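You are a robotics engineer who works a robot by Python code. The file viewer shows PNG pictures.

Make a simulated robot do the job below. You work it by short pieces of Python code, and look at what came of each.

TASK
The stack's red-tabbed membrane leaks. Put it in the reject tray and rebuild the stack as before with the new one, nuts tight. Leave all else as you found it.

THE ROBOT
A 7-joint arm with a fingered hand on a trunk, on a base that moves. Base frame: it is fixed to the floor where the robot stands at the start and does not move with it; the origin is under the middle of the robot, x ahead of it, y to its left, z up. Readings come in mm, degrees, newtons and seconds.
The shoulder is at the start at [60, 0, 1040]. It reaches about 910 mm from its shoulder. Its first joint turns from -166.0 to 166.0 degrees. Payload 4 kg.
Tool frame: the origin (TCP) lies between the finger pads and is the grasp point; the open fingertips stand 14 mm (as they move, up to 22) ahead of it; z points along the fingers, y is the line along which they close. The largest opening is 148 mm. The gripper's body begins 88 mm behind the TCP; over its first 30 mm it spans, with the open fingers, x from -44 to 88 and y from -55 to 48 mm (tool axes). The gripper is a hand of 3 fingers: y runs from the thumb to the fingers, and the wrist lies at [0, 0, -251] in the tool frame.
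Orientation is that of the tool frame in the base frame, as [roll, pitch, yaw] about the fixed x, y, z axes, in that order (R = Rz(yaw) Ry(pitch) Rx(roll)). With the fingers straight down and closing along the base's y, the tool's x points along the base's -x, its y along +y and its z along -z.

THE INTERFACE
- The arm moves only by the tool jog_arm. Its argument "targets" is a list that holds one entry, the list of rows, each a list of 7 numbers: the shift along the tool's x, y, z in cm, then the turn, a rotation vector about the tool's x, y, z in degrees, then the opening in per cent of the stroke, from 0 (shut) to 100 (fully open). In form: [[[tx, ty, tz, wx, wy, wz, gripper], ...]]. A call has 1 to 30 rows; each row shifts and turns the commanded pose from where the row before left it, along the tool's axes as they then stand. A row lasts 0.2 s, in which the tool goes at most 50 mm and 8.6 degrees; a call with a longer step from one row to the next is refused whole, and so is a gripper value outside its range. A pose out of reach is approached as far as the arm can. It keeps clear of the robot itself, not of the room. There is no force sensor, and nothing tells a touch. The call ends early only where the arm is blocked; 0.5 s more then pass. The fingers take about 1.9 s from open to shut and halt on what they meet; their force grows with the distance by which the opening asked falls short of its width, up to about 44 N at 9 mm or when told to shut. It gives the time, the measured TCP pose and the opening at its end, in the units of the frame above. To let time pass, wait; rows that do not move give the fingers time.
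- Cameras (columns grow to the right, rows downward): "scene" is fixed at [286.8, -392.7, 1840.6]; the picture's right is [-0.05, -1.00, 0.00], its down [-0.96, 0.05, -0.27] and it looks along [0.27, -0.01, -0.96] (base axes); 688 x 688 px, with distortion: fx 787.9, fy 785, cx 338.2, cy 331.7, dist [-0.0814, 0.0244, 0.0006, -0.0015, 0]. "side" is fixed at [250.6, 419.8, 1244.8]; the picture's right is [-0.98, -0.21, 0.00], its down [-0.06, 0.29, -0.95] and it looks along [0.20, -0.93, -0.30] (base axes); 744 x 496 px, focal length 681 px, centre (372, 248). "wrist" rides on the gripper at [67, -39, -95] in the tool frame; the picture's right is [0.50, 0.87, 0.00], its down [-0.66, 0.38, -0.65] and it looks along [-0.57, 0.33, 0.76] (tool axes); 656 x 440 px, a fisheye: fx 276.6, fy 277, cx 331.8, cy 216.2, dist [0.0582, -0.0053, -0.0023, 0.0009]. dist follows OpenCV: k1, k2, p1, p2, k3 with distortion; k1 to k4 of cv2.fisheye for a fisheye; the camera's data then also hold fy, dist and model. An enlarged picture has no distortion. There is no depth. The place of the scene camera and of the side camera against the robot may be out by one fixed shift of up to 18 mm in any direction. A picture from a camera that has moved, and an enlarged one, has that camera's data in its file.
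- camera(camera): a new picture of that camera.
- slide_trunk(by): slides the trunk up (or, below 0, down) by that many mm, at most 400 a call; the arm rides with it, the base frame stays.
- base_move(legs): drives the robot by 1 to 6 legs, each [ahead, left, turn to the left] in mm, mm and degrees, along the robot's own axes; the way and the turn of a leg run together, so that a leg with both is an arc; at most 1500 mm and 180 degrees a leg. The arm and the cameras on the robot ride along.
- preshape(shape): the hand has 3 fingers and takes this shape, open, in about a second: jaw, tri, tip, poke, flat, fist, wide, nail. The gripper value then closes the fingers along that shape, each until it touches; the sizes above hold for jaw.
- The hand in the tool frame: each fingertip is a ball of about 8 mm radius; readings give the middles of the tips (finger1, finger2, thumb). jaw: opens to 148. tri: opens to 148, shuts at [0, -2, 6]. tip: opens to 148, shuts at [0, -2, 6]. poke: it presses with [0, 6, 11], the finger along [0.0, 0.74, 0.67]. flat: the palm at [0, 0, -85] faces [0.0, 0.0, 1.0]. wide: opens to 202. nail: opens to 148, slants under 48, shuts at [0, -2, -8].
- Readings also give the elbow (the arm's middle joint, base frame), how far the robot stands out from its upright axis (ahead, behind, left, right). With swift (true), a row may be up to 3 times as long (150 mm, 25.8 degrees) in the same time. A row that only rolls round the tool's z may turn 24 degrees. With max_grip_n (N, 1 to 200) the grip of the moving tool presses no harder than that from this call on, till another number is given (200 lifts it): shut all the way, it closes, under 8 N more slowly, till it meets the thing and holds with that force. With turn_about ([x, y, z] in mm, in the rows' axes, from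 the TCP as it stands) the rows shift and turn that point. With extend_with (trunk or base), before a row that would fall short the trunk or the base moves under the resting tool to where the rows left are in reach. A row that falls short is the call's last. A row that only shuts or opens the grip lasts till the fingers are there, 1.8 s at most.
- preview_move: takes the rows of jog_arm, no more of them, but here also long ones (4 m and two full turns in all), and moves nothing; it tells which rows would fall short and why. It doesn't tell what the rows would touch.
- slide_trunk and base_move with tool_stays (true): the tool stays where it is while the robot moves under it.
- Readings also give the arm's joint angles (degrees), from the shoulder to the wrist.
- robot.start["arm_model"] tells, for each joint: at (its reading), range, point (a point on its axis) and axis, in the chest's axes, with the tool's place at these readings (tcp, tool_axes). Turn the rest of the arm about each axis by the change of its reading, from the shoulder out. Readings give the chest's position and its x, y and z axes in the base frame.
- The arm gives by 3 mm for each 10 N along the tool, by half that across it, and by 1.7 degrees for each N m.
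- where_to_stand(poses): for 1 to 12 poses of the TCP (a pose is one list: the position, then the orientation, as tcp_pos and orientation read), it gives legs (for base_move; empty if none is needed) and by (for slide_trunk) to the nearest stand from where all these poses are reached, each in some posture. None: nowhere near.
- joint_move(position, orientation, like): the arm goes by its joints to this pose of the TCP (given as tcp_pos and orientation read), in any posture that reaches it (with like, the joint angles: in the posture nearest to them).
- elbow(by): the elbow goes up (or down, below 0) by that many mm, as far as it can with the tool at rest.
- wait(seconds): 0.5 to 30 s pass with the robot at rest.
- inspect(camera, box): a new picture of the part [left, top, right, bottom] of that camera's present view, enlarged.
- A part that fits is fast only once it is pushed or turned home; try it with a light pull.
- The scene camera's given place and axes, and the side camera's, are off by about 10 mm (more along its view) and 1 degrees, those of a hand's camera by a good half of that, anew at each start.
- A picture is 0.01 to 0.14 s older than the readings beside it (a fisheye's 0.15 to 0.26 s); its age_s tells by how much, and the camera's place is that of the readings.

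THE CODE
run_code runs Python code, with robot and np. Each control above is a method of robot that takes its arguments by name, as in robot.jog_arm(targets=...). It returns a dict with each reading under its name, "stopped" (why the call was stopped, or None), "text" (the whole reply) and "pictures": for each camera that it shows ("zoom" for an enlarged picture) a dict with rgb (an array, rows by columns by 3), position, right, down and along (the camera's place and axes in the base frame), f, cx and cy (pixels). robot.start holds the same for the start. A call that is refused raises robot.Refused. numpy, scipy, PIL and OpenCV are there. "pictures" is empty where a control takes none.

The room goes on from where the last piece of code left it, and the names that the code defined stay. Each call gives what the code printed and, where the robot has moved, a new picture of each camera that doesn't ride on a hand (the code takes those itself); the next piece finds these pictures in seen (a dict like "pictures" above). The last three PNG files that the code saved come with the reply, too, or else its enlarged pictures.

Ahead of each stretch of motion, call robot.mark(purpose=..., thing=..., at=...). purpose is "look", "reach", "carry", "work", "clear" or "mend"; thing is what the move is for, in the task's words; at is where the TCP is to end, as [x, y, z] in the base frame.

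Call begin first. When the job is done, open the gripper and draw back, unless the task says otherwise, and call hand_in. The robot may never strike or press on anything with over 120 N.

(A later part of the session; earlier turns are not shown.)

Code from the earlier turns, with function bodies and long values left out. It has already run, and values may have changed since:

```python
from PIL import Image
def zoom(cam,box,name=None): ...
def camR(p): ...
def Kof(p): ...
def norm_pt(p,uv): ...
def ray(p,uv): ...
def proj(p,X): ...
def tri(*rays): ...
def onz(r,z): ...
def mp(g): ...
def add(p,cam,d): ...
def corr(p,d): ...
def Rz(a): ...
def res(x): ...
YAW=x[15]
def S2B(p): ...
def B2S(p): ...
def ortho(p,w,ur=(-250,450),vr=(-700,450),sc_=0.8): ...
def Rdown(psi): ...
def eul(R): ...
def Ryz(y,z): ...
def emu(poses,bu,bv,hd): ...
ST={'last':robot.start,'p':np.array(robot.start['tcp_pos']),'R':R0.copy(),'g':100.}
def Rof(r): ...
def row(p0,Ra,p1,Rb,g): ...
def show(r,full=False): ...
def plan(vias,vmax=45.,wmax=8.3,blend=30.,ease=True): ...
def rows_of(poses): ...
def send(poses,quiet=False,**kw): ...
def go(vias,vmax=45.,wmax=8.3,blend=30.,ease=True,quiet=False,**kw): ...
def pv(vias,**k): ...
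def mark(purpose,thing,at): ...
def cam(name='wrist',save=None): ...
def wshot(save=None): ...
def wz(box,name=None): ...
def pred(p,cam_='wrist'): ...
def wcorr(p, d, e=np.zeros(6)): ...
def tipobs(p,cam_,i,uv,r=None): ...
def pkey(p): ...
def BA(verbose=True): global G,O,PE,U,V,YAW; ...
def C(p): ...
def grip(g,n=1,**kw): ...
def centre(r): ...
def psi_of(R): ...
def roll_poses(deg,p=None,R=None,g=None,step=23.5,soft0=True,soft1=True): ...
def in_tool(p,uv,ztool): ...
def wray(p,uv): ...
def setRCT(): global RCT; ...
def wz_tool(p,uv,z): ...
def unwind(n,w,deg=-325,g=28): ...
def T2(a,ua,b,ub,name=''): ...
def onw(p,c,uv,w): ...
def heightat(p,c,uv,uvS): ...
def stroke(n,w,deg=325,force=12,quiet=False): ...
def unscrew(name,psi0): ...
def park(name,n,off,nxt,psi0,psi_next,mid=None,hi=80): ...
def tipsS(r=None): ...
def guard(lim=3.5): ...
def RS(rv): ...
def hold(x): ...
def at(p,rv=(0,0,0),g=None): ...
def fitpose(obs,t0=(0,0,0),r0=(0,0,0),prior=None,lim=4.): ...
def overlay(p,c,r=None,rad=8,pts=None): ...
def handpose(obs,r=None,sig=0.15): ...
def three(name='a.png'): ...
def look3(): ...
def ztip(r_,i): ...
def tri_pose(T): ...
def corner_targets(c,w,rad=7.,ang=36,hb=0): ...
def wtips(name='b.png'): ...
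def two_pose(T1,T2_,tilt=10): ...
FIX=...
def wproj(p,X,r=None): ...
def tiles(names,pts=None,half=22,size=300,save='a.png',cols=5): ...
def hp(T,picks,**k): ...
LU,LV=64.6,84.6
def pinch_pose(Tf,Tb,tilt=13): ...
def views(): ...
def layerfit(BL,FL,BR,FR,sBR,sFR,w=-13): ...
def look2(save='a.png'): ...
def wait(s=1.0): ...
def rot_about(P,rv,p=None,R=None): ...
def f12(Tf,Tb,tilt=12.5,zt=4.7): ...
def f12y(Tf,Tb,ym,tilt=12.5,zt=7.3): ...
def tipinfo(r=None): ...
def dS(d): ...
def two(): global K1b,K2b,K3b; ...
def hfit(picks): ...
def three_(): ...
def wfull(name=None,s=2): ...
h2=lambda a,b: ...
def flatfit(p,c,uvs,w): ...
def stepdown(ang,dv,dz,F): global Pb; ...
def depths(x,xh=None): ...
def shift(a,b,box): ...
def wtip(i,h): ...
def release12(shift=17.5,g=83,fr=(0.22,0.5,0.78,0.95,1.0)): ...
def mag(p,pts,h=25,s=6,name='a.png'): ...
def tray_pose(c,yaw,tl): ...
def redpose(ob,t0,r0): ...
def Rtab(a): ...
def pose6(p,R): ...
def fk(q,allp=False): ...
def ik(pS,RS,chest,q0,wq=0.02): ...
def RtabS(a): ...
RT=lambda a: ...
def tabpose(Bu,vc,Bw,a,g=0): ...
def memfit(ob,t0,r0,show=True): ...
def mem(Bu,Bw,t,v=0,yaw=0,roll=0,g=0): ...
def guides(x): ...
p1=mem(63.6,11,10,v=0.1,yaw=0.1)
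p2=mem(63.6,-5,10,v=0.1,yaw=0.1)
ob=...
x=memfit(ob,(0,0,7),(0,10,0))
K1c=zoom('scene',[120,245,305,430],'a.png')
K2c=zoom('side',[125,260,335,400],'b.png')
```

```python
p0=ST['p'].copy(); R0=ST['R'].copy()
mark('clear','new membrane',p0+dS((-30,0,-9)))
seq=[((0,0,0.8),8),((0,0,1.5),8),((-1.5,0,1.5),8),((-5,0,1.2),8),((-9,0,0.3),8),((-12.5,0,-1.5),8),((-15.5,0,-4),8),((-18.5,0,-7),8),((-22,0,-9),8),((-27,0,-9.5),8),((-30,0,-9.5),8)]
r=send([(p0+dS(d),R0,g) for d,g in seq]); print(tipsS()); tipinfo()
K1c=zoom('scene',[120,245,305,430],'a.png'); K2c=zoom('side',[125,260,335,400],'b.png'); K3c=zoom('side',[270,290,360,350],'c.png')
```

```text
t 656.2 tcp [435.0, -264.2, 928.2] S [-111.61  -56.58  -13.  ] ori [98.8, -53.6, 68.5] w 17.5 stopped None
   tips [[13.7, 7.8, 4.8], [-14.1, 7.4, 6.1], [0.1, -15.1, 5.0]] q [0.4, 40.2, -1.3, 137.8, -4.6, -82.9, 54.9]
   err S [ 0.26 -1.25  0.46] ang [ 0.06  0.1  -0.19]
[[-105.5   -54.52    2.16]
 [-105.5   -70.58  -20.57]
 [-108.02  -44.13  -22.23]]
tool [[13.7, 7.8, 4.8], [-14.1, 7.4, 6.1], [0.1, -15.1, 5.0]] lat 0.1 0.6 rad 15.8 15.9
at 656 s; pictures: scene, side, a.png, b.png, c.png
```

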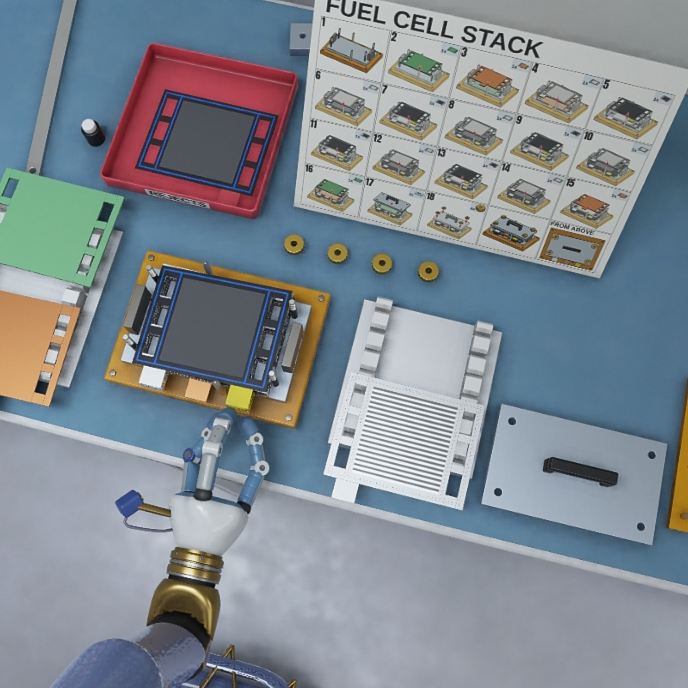

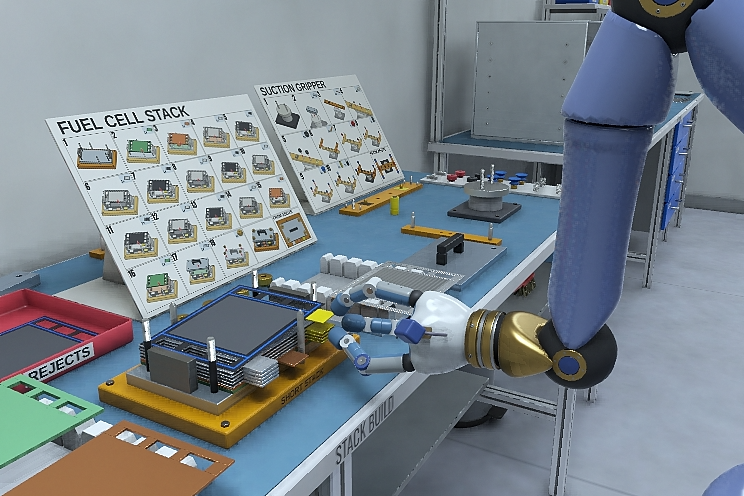

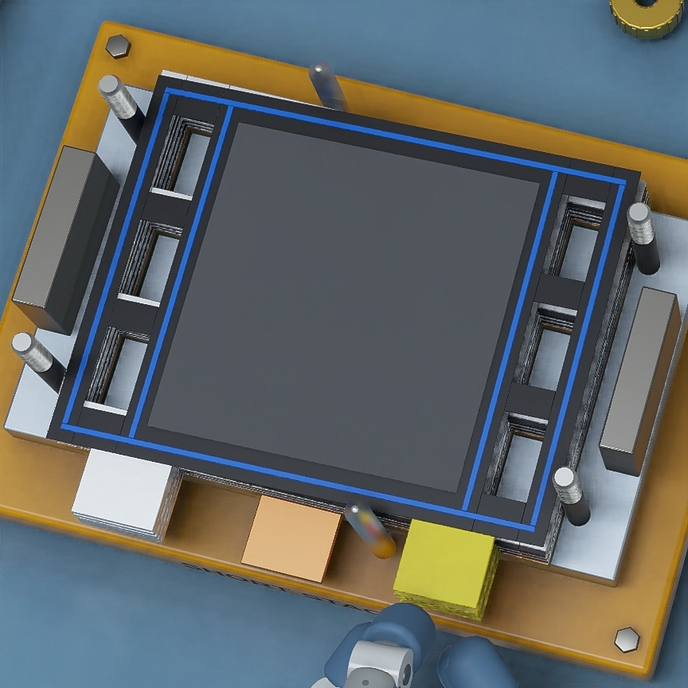

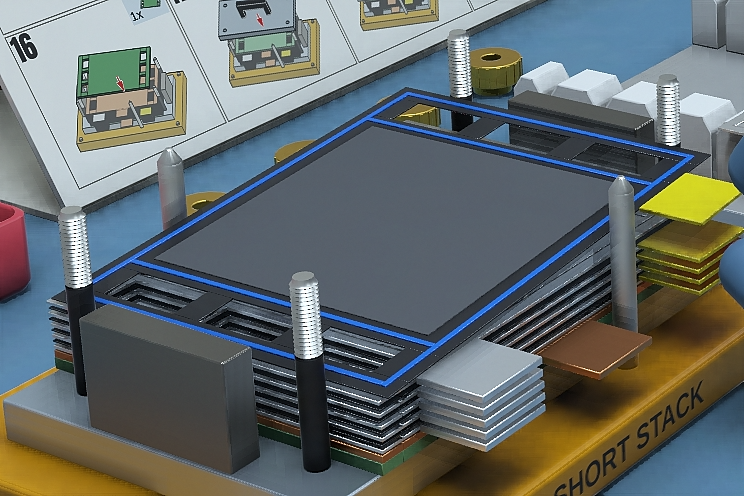

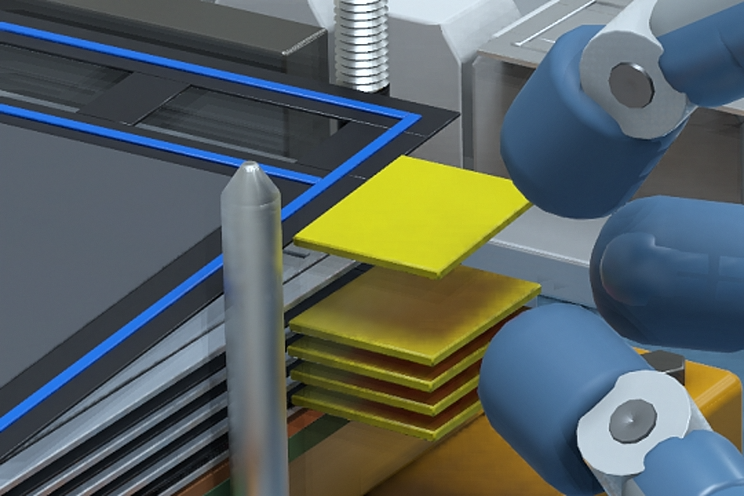

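```python
ob=[(K2c,'side',(LU,LV,0),(53,297)),(K2c,'side',(-LU,LV,0),(390,398)),(K2c,'side',(LU,-LV,0),(405,87)),(K2c,'side',(-LU,-LV,0),(710,154)),(K1c,'scene',(LU,LV,0),(160,74)),(K1c,'scene',(-LU,LV,0),(46,437)),(K1c,'scene',(LU,-LV,0),(640,172)),(K1c,'scene',(-LU,-LV,0),(546,546))]
x=memfit(ob,(0,0,-17),(-4,0,0)); guides(x)
a=zoom('scene',[258,362,288,392]); b=zoom('scene',[278,292,308,322]); Image.fromarray(np.hstack([a['rgb'],b['rgb']])).save('a.png')
W=wfull('b.png')
```

```text
pose [ -0.86  -0.39 -16.45  -3.87  -0.21   1.15] rms px 0.962008288785403
BL [ 62.   85.3 -22. ] BR [ 65.4 -83.5 -10.5] FR [-63.8 -86.1 -10.9] FL [-67.1  82.7 -22.4] tabL [-89.  -43.1 -14. ] tabR [-88.5 -71.  -12.1] 
tips in plate frame [[-105.6, -53.2, 15.4], [-106.0, -67.7, -8.4], [-108.0, -41.1, -8.2]] rel rot [-2.35  5.11  2.23]
BL gap 0.45 w -22.0 | BR gap 1.5 w -10.6 | FL gap 2.26 w -22.3 | FR gap -0.3 w -10.9 | pinB gap 2.29 w -18.0 | pinF gap 0.55 w -15.0 |
at 656 s; pictures: c.png, a.png, b.png
```

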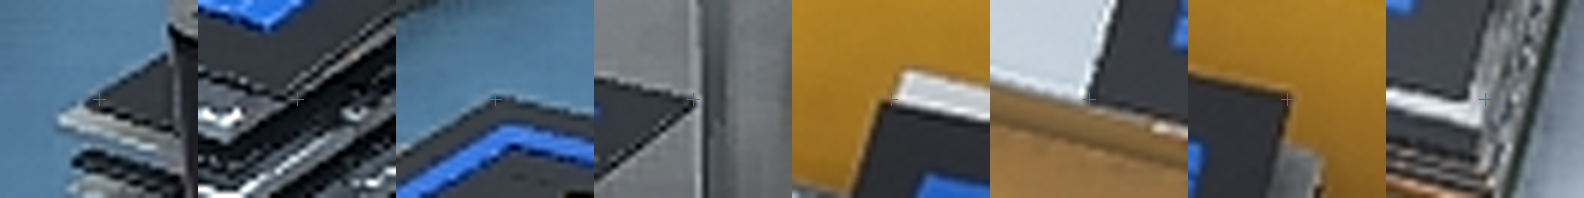

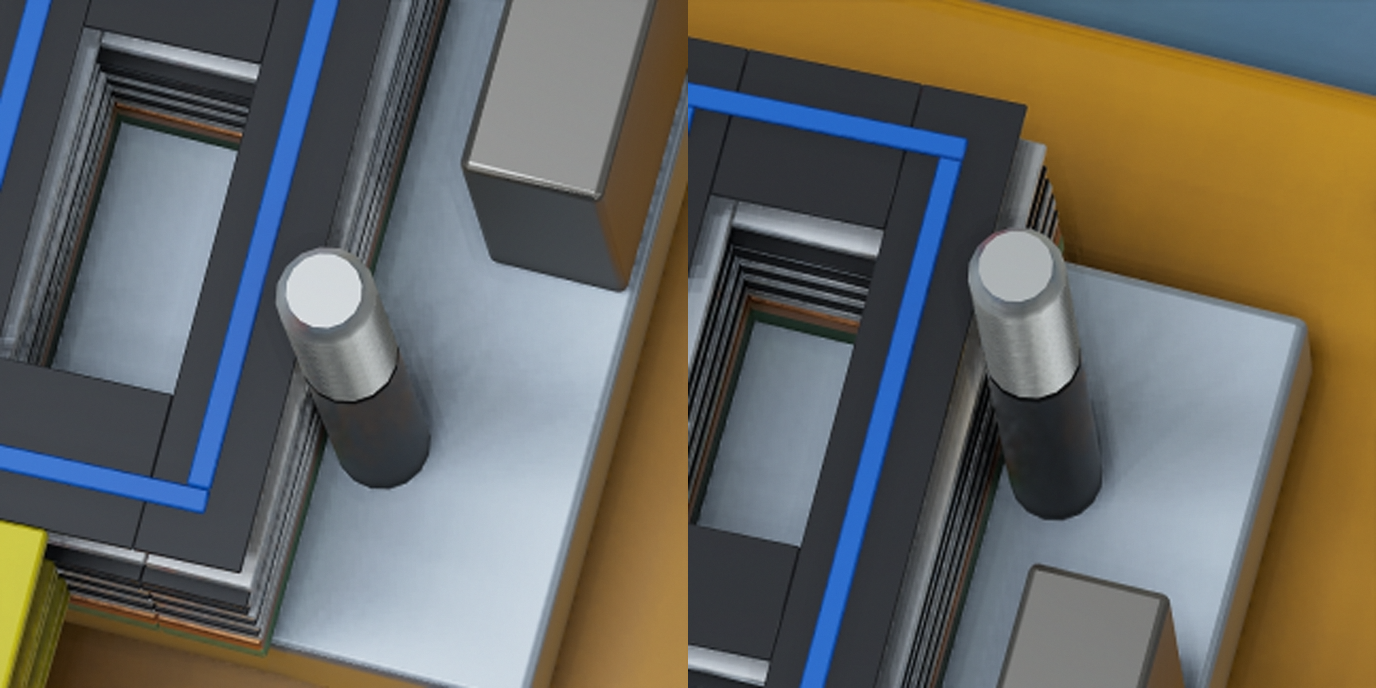

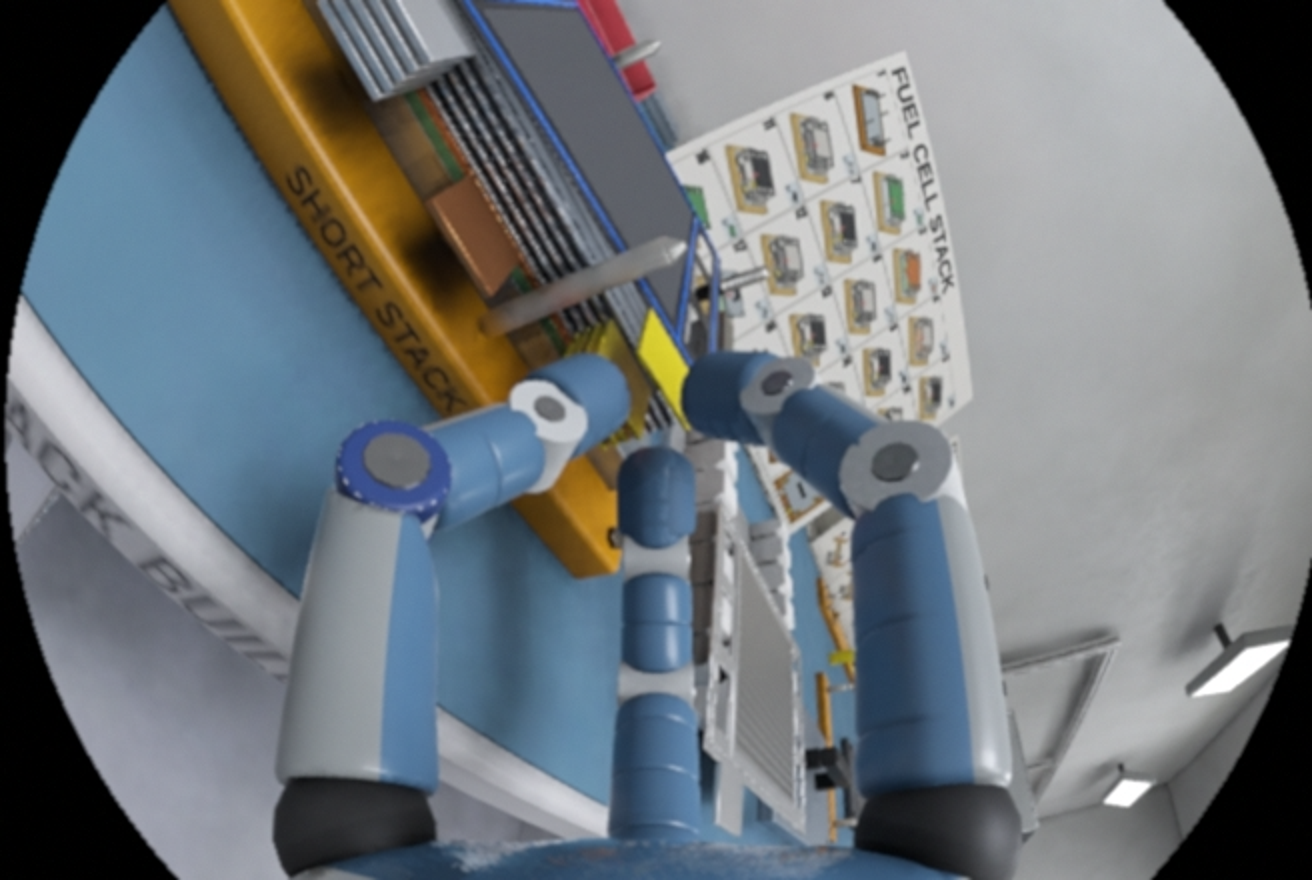

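```python
Rs=Rz(YAW).T@ST['R']; off=B2S(ST['p'])-np.array([-111.6,-56.0,-13.5])
t2=np.array([-28.3,16.3,6.0]); pn=np.array([-85,-84,-11.5])-Rs@t2+off
print(pn,[(pn-off+Rs@np.array(t)).round(1) for t in [(28.3,16.3,6),(0,-32.6,6)]])
mark('mend','new membrane',S2B(pn+[0,5.5,0]))
p0=B2S(ST['p'])
A=plan([(S2B([p0[0]+1,pn[1],pn[2]]),None,24),(S2B(pn),None,24)],vmax=8,blend=5)
r=send([(p,R,24) for p,R,g in A]); print(tipsS())
K1c=zoom('scene',[190,355,290,455],'a.png'); K3c=zoom('side',[270,290,360,350],'c.png'); W=wfull('b.png')
```

```text
[-91.59 -53.76   2.26] [array([-82.6, -50.5,  34. ]), array([-88.4, -27.9, -17.5])]
t 657.7 tcp [453.6, -268.5, 945.0] S [-92.57 -55.2    3.8 ] ori [98.7, -53.6, 68.5] w 49.3 stopped None
   tips [[28.4, 15.9, 4.8], [-27.3, 16.6, 6.2], [-0.1, -32.4, 4.9]] q [0.4, 37.9, -1.0, 134.9, -4.5, -77.7, 55.2]
   err S [-0.98 -1.45  1.54] ang [ 0.06  0.04 -0.27]
[[-85.08 -50.97  35.55]
 [-86.13 -84.43  -9.  ]
 [-90.63 -28.96 -15.73]]
at 658 s; pictures: scene, side, a.png, c.png, b.png
```

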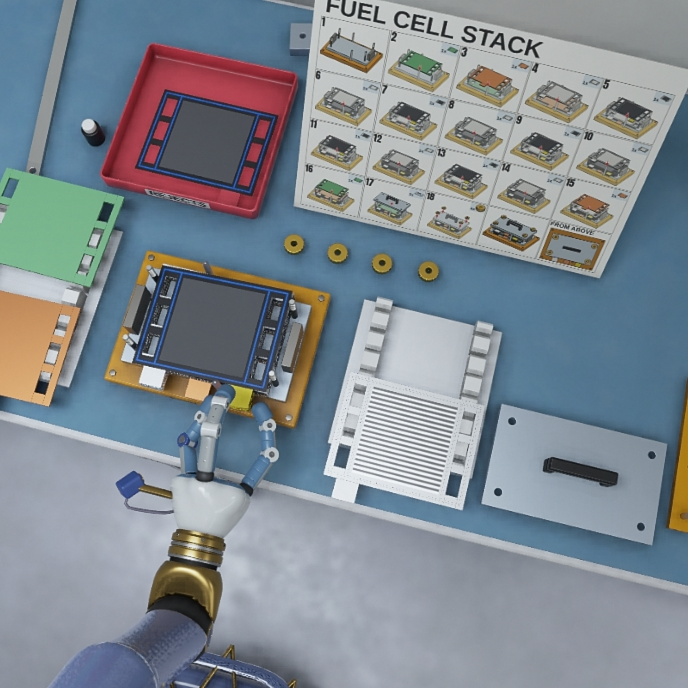

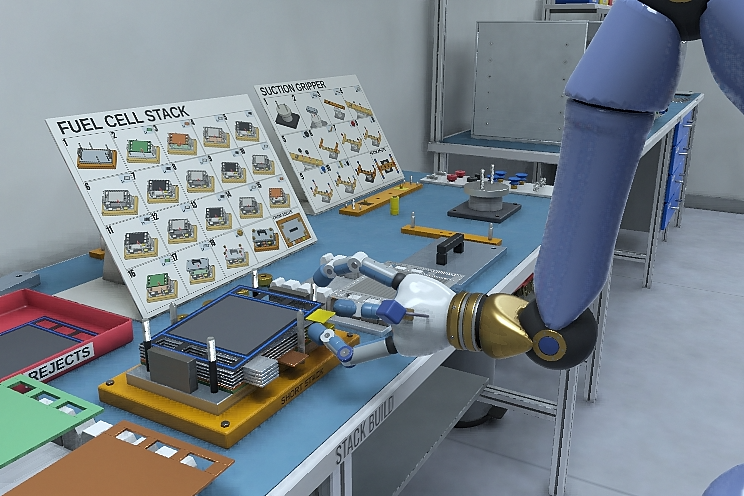

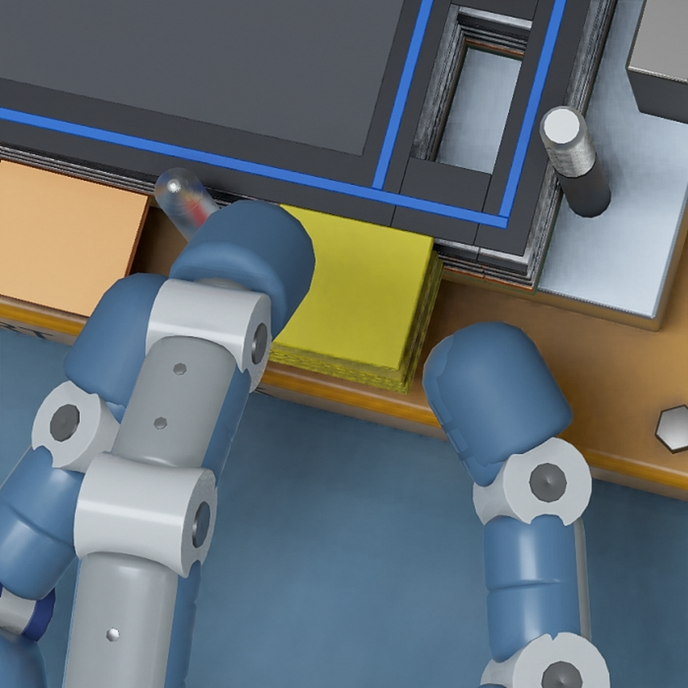

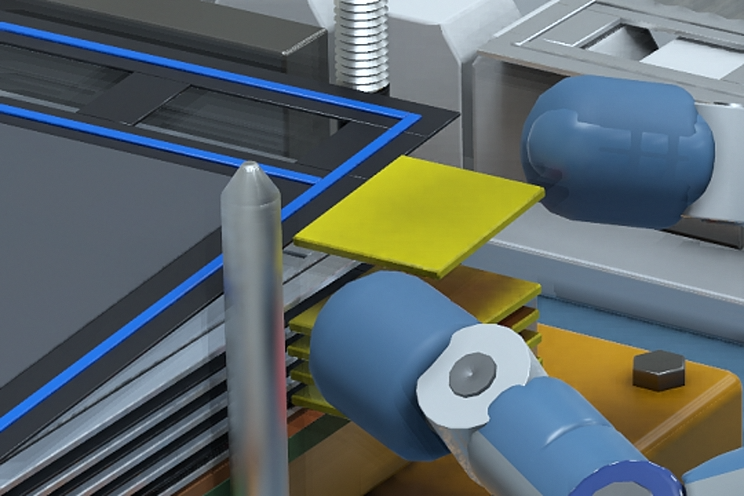

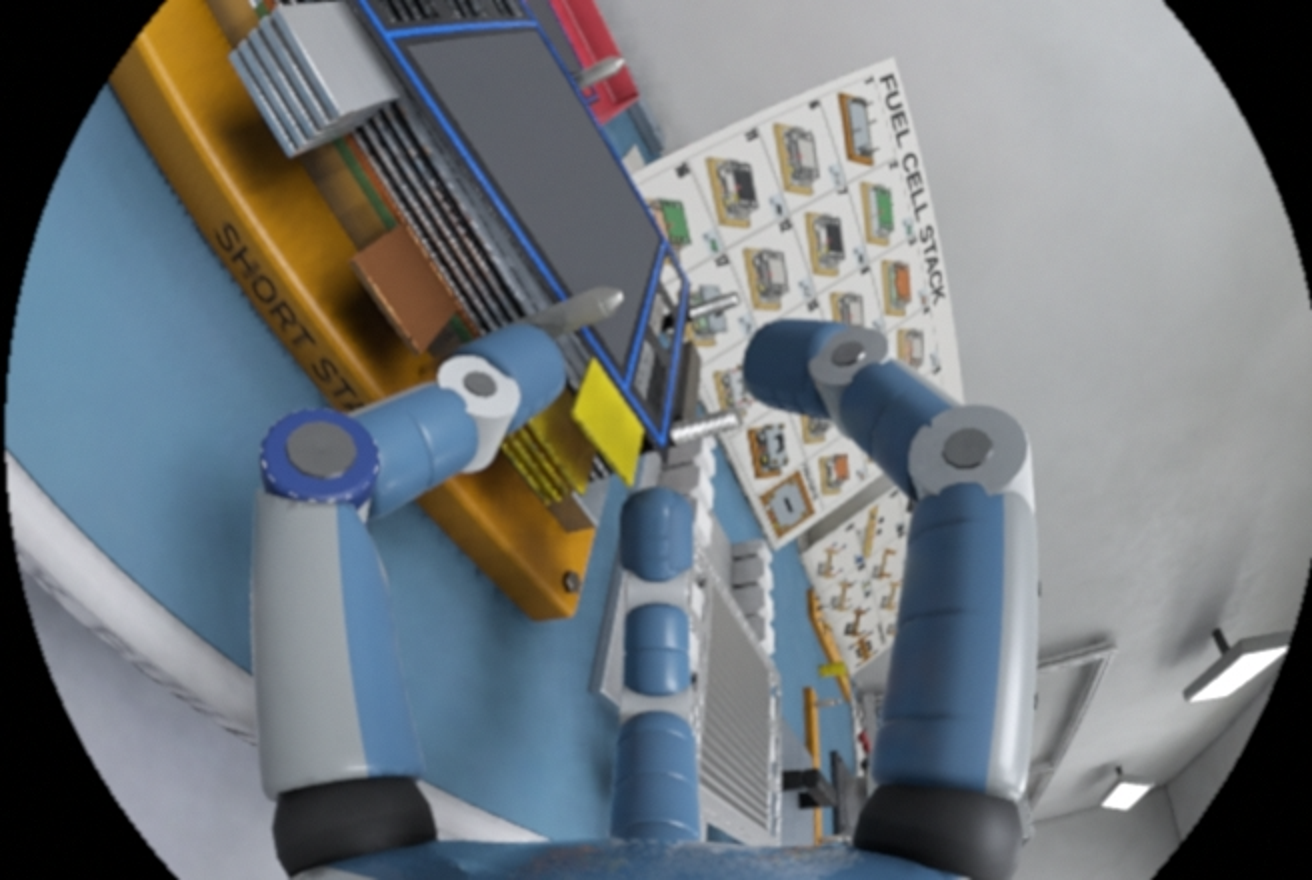

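```python
p0=ST['p'].copy()
r=send([(p0+dS(d),ST['R'],24) for d in [(1.5,1,-1),(3,2.2,-2),(3,3.6,-2.3),(3,4.8,-2.5),(3,5.6,-2.7),(3,6,-2.8)]]); print(tipsS())
K1c=zoom('scene',[190,355,290,455],'a.png'); K3c=zoom('side',[270,290,360,350],'c.png'); K2c=zoom('side',[125,260,335,400],'b.png')
```

```text
t 659.0 tcp [457.5, -262.7, 941.4] S [-90.55 -48.51   0.2 ] ori [98.7, -53.8, 68.6] w 49.3 stopped None
   tips [[28.4, 15.9, 4.8], [-27.3, 16.6, 6.2], [-0.1, -32.4, 4.9]] q [-0.2, 38.5, -0.5, 134.3, -3.4, -77.6, 54.7]
   err S [-1.96 -0.75  0.74] ang [ 0.26  0.03 -0.17]
[[-83.07 -44.38  31.97]
 [-84.06 -77.68 -12.7 ]
 [-88.65 -22.2  -19.24]]
at 659 s; pictures: scene, side, a.png, c.png, b.png
```

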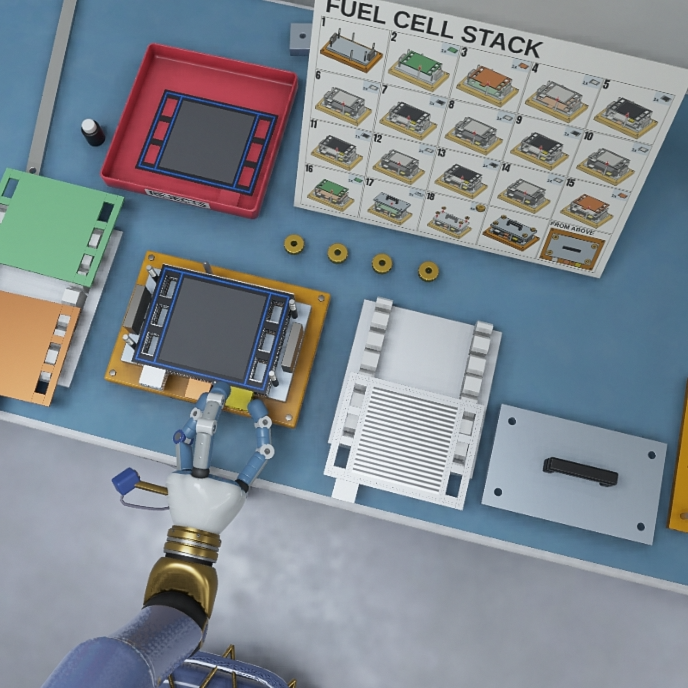

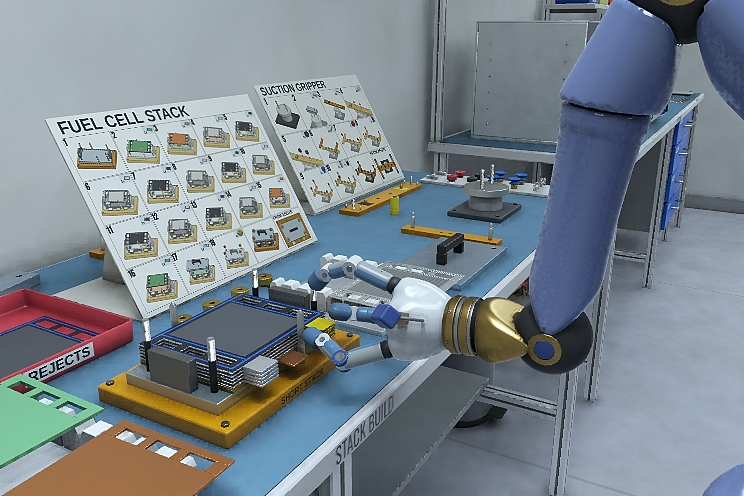

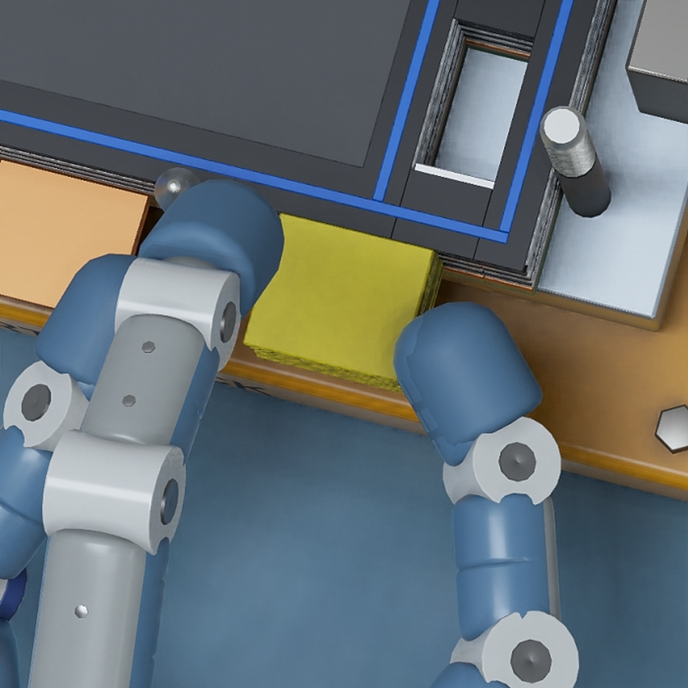

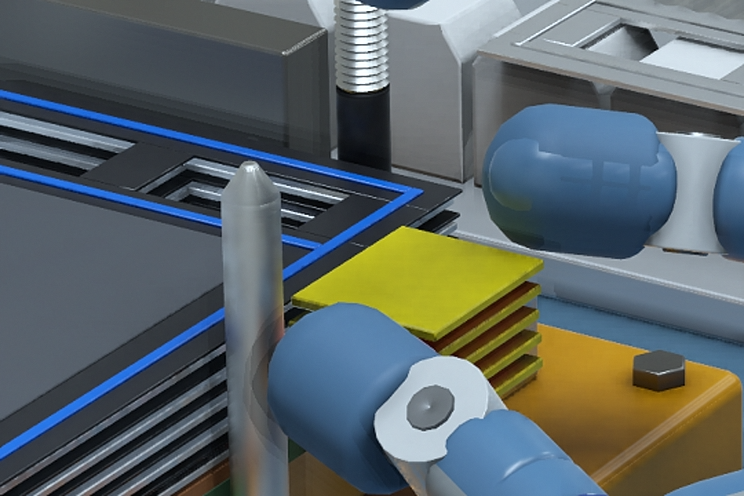

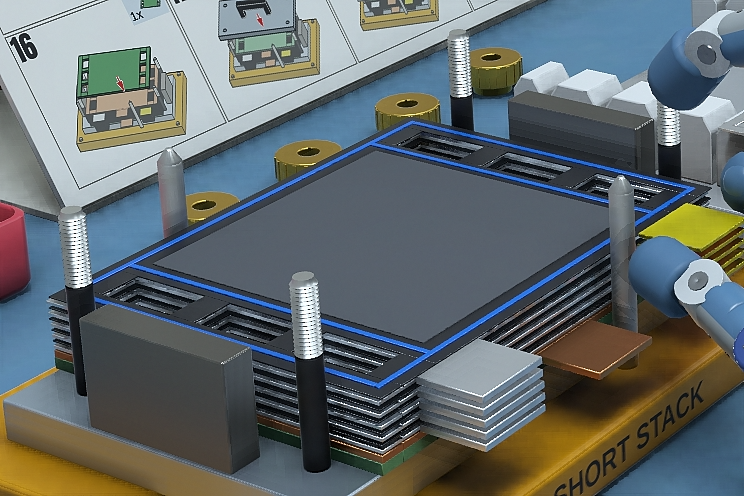

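```python
BP=np.array([-73.6,-258.7,-42.7])
pB,RB=f12y(BP+(-72.6,11.0,-2.6),BP+(72.6,4.6,-2.6),42.0,tilt=12,zt=3.0); print(pB)
pre=pB+[-236,-52,85]
p0=B2S(ST['p'])
mark('reach','top bipolar plate',C(pB))
vias=[(S2B(p0+[-22,-3,14]),None,24),(S2B((-150,-56,45)),RT(22),24),(S2B((-200,-62,75)),RT(58),50),(S2B(pre),RB,84)]
print(pv(vias)[:200])
ps=plan(vias,vmax=42,wmax=8,blend=25); n=len(ps)
ps=[(p,R,24 if i<n-11 else min(84,24+7.5*(i-(n-12)))) for i,(p,R,g) in enumerate(ps)]; print(n,[q[2] for q in ps])
r=send(ps); print(tipsS())
N1=zoom('scene',[120,245,305,430],'a.png'); N2=zoom('side',[125,260,335,400],'b.png')
```

```text
[ -71.82 -210.48  -33.63]
every row is in reach
fingertips at the last pose, as now bent (base frame): [[207.0, -425.0, 985.0], [156.0, -406.0, 984.0], [197.0, -372.0, 995.0]]
16 [24, 24, 24, 24, 24, 31.5, 39.0, 46.5, 54.0, 61.5, 69.0, 76.5, 84, 84, 84, 84]
t 662.7 tcp [185.8, -402.2, 992.4] S [-309.06 -261.9    51.2 ] ori [-167.7, -0.2, -19.7] w 167.5 stopped None
   tips [[79.4, 45.5, -1.2], [-79.4, 45.5, -1.1], [0.3, -93.5, -1.2]] q [18.1, 16.4, -22.4, 102.1, 16.9, 71.0, 45.4]
   err S [-1.25  0.58 -0.17] ang [ 0.29 -0.21 -0.03]
[[-231.71 -310.11   42.95]
 [-390.35 -303.     42.3 ]
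 [-304.77 -170.9    72.29]]
at 663 s; pictures: scene, side, a.png, b.png
```

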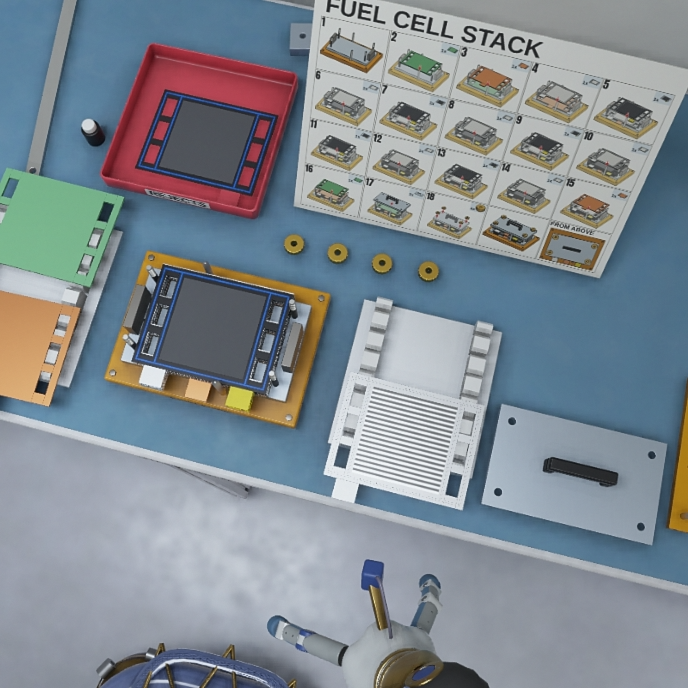

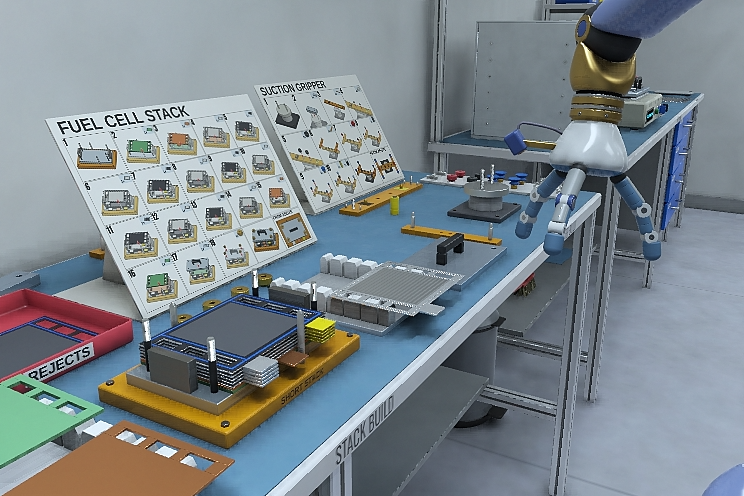

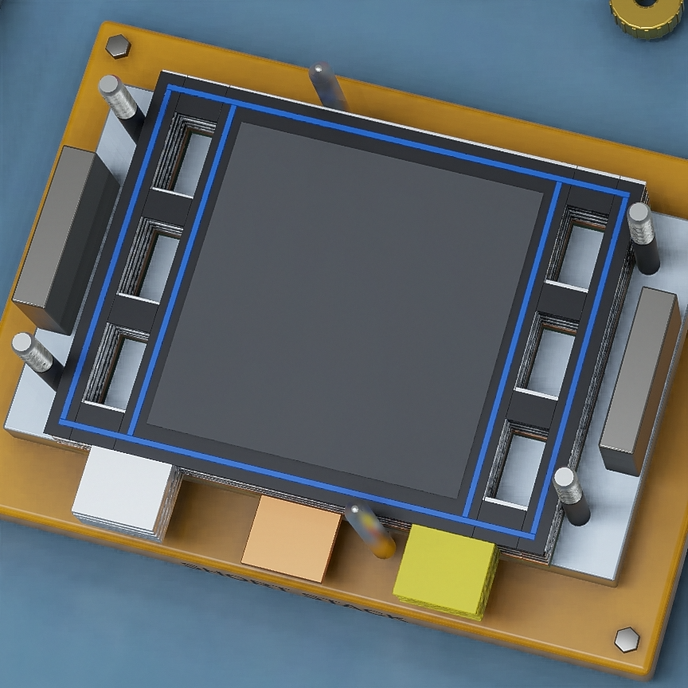

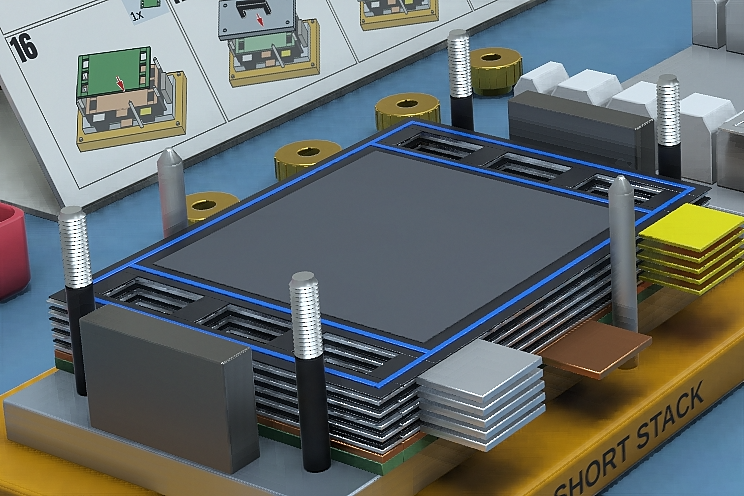

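```python
print(flatfit(N1,'scene',[(162,71),(645,185),(545,555),(46,433)],-21.8))
G1=zoom('scene',[0,150,140,290],'a.png'); C1=zoom('scene',[0,280,140,420],'b.png'); B1=zoom('scene',[315,350,495,530],'c.png')
TP1=zoom('scene',[475,380,675,580]); NT1=zoom('scene',[275,190,445,360]); G2=zoom('side',[0,360,204,496]); C2=zoom('side',[60,380,234,496])
```

```text
flat [-0.61 -0.39] yaw 0.3842780429959718 res [[0.19, 0.03], [-0.16, 0.35], [-0.14, -0.04], [0.11, -0.35]]
(array([-0.61, -0.39]), np.float64(0.3842780429959718))
at 663 s; pictures: a.png, b.png, c.png
```

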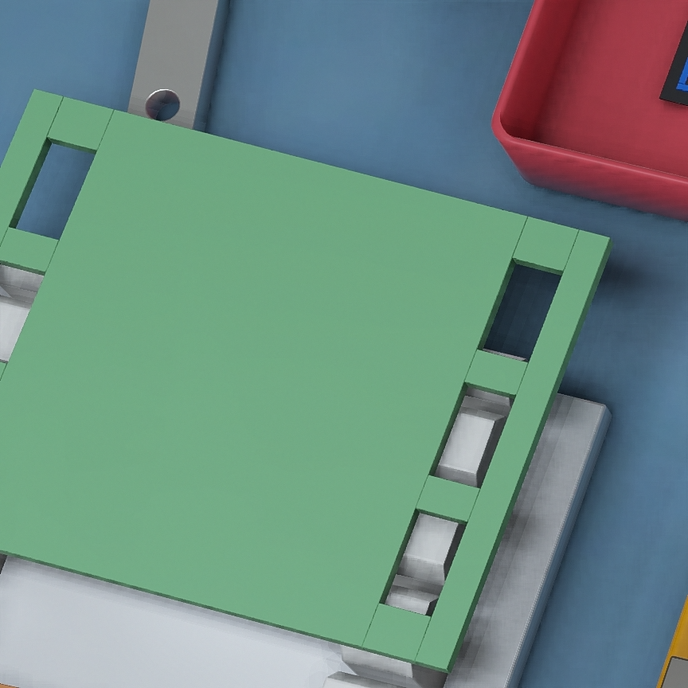

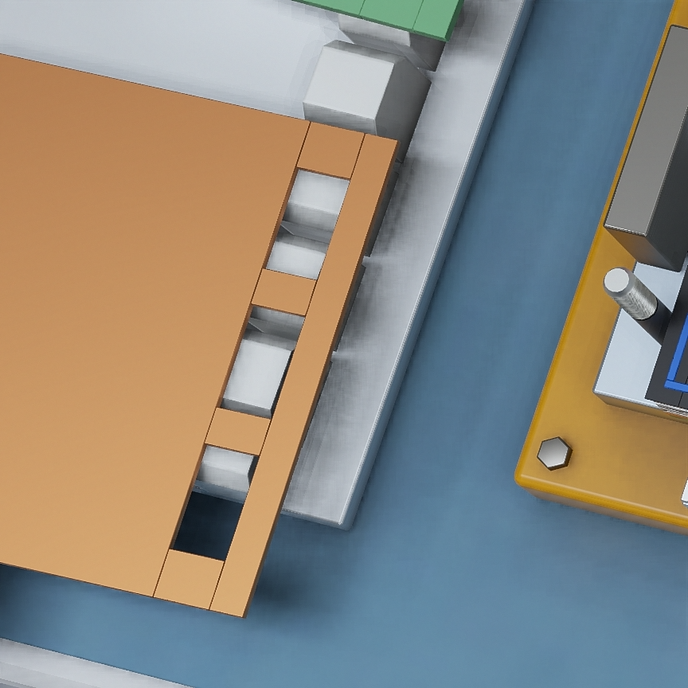

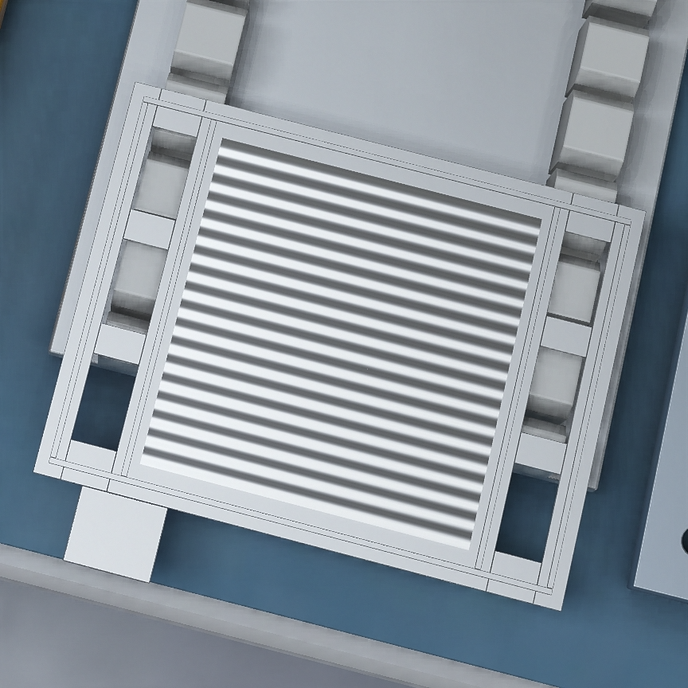

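```python
GP=flatfit(G1,'scene',[(35,89),(611,238),(447,668),None],-40.7)
CP=flatfit(C1,'scene',[None,(397,141),(244,617),None],-42.2); print(onw(C1,'scene',(0,54),-42.2),onw(C1,'scene',(397,141),-42.2),onw(C1,'scene',(0,562),-42.2),onw(C1,'scene',(244,617),-42.2))
BPf=flatfit(B1,'scene',[(135,82),(646,211),(561,610),(33,472)],-42.7)
r=robot.base_move(legs=[[237,52,0.3]]); ST['last']=r; show(r); print(r['robot x, y, heading'],B2S(np.array(r['chest position'])),r['stopped'])
ST['p']=np.array(r['tcp_pos'],float); ST['R']=Rof(r); print(tipsS())
T=tiles(['pinF','pinB','sBR','sFR','sFL','sBL','boltFR','boltBR'] if 'sFR' in FIX else list(FIX),save='a.png'); print(list(FIX))
```

```text
flat [ 83.87 255.09] yaw -1.2834340839683158 res [[-0.07, -0.06], [-0.09, -0.03], [0.16, 0.09]]
flat [-79.6  257.93] yaw 1.7830072062952955 res [[-0.14, -0.0], [0.14, 0.0]]
[-15.38 284.73 -42.2 ] [-12.54 175.37 -42.2 ] [-143.2   236.24  -42.2 ] [-141.39  171.36  -42.2 ]
flat [ -73.76 -258.68] yaw -0.3545924558947192 res [[-0.06, -0.11], [-0.01, -0.03], [0.12, 0.15], [-0.05, -0.01]]
t 665.1 tcp [429.4, -422.3, 992.1] S [ -70.36 -209.3    50.9 ] ori [-167.9, 0.3, -19.3] w 171.8 stopped None
   tips [[81.5, 46.6, -1.2], [-79.4, 45.5, -1.1], [0.3, -93.5, -1.2]] q [17.9, 16.6, -22.4, 101.9, 16.5, 71.3, 45.8]
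[102.3, -109.4, -16.9] [-475.75   -4.81   99.1 ] None
[[   9.31 -258.15   41.88]
 [-151.43 -251.     42.85]
 [ -66.52 -118.21   71.67]]
pinF [171. 167.]
sFR [465. 169.]
boltFR [758. 159.]
['pinF', 'pinB', 'sFR', 'sBR', 'sFL', 'sBL', 'boltFR', 'boltFL', 'boltBR']
at 665 s; pictures: scene, side, a.png
```

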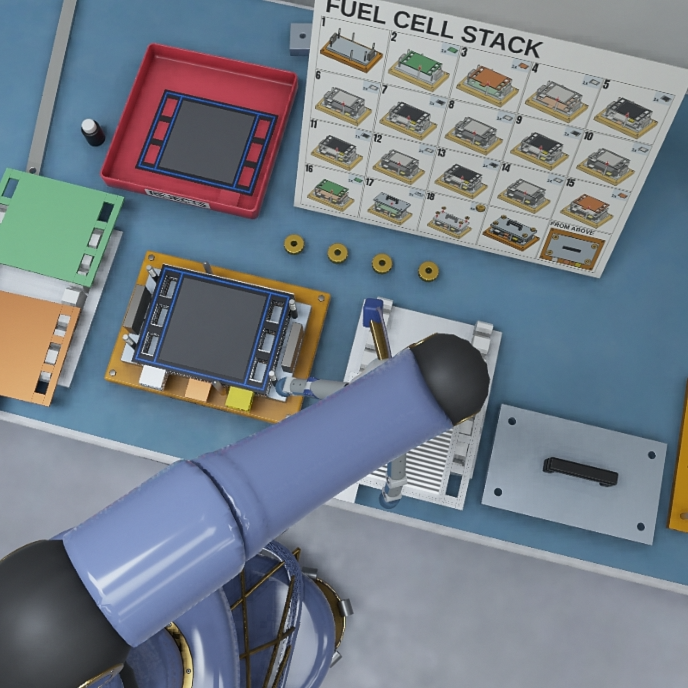

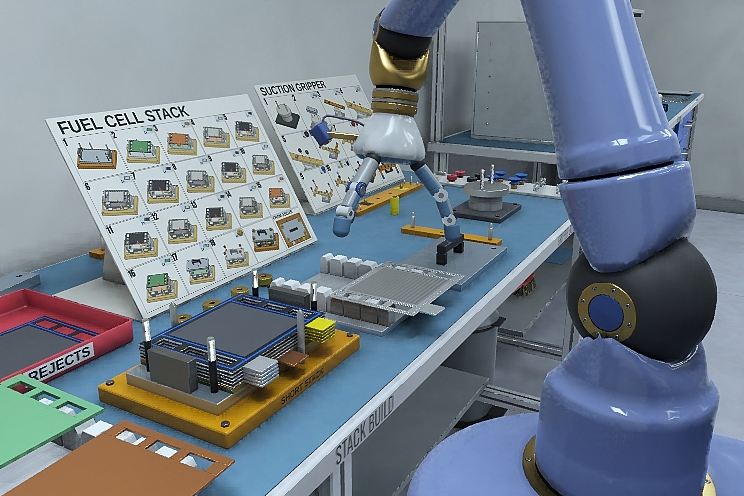

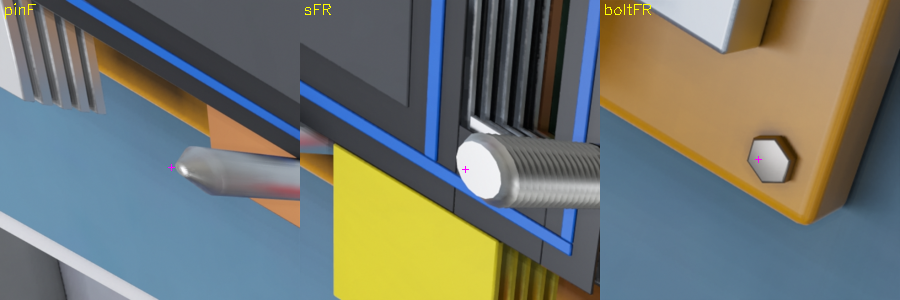

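```python
def corners(c,yaw,w):
    R2=Rz(yaw); return {n:np.array([c[0],c[1],w])+R2@m for n,m in dict(BL=(LU,LV,0),BR=(LU,-LV,0),FR=(-LU,-LV,0),FL=(-LU,LV,0)).items()}
PTS=dict(FIX); PTS.update(corners(BPf[0],BPf[1],-42.7))
T=tiles(['pinF','sFR','boltFR','BL','BR','FR','FL'],pts=PTS,save='a.png')
```

```text
pinF [171. 167.]
sFR [465. 169.]
boltFR [758. 159.]
BL [1047.  157.]
BR [1344.  157.]
FR [149. 449.]
FL [454. 455.]
at 665 s; pictures: a.png
```

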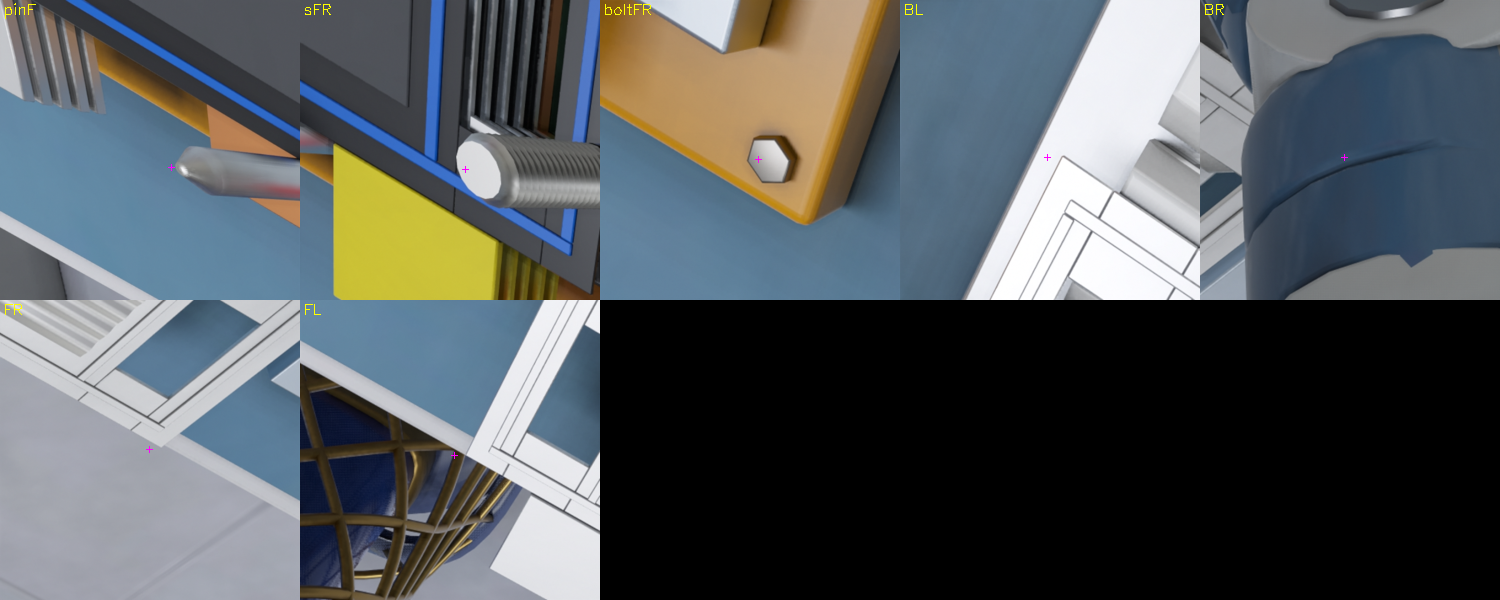

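```python
xh=hfit(dict(pinF=(183,169),sFR=(479,170),boltFR=(769,160),BL=(1063,156),FR=(163,447),FL=(466,456)))
```

```text
hand S [ -71.58 -207.27   51.07] rot [-0.02  0.05 -0.17] minus cmd [-1.22  2.04  0.18] res px [-1.47  0.36  1.84  0.01  0.43 -0.67 -0.52 -0.31 -0.97  1.82 -0.55 -0.86]
[[   7.93 -256.36   42.  ]
 [-152.78 -248.72   43.12]
 [ -67.45 -116.18   71.81]]
at 665 s; pictures: none, as the robot has not moved
```

```python
BIAS=np.array([-1.2,1.8,-0.2])
def lgrip(c,yaw,w,vf,vb,depth,stage,tilt,ym=None):
    """layer grip pose; stage 0 open/first touch, 1 firm"""
    R2=Rz(yaw); c=np.array([c[0],c[1],w])
    if stage==0: return f12y(c+R2@(-72.6,vf-1.3,-depth+2.4),c+R2@(72.6,vb-3.6,-depth+2.4),42.0,tilt=tilt,zt=3.0)
    return f12y(c+R2@(-70,vf,-depth),c+R2@(70,vb,-depth),ym or 27.6,tilt=tilt,zt=7.3)
pB,RB=lgrip(BPf[0],BPf[1],-42.7,10.5,7.5,4.8,0,12.5)
r=go([(C(pB+[0,0,30]),RB,84),(C(pB),RB,84)],vmax=30,blend=8); print(tipsS())
r=grip(20,max_grip_n=10); print(tipsS()); tipinfo()
p2,R2=lgrip(BPf[0],BPf[1],-42.7,10.5,7.5,4.8,1,11.8)
r=go([(C(p2),R2,20)],vmax=6,max_grip_n=20); print(tipsS()); tipinfo()
K1c=zoom('scene',[310,330,520,540],'a.png'); K2c=zoom('side',[270,215,465,345],'b.png')
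```

```text
t 667.0 tcp [427.1, -423.8, 907.7] S [ -72.12 -211.42  -33.5 ] ori [-167.5, 0.0, -19.6] w 171.8 stopped None
   tips [[81.5, 46.6, -1.2], [-79.4, 45.5, -1.1], [0.3, -93.5, -1.2]] q [20.1, 23.6, -21.0, 108.4, 21.3, 59.0, 40.0]
   err S [-1.32  2.19 -0.62] ang [-0.   -0.   -0.01]
[[   7.35 -260.62  -42.42]
 [-153.36 -252.63  -42.28]
 [ -67.91 -120.49  -12.09]]
t 672.2 tcp [427.2, -424.1, 907.5] S [ -71.93 -211.67  -33.7 ] ori [-167.6, 0.0, -19.6] w 134.0 stopped None
   tips [[66.1, 33.1, 7.4], [-73.5, 37.7, 3.6], [0.6, -57.9, 8.4]] q [20.0, 23.7, -21.0, 108.4, 21.3, 59.0, 40.1]
   err S [-1.14  1.93 -0.82] ang [-0.1   0.   -0.01]
[[  -7.21 -245.22  -48.04]
 [-146.91 -244.54  -45.31]
 [ -68.83 -153.4   -29.47]]
tool [[66.1, 33.1, 7.4], [-73.5, 37.7, 3.6], [0.6, -57.9, 8.4]] lat 4.4 4.1 rad 73.8 82.5
t 673.4 tcp [423.8, -435.4, 907.4] S [ -71.85 -223.47  -33.8 ] ori [-168.1, -0.1, -18.8] w 125.1 stopped None
   tips [[65.7, 23.8, 8.5], [-74.3, 30.6, 4.9], [0.1, -45.3, 6.2]] q [21.2, 24.7, -21.2, 106.9, 21.0, 59.4, 38.3]
   err S [-0.05  2.49  0.71] ang [ 0.1  -0.1  -0.08]
[[  -6.78 -246.9   -46.91]
 [-146.94 -250.24  -45.04]
 [ -70.44 -177.89  -30.53]]
tool [[65.7, 23.8, 8.5], [-74.3, 30.6, 4.9], [0.1, -45.3, 6.2]] lat 12.2 10.7 rad 68.8 79.6
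at 674 s; pictures: scene, side, a.png, b.png
```

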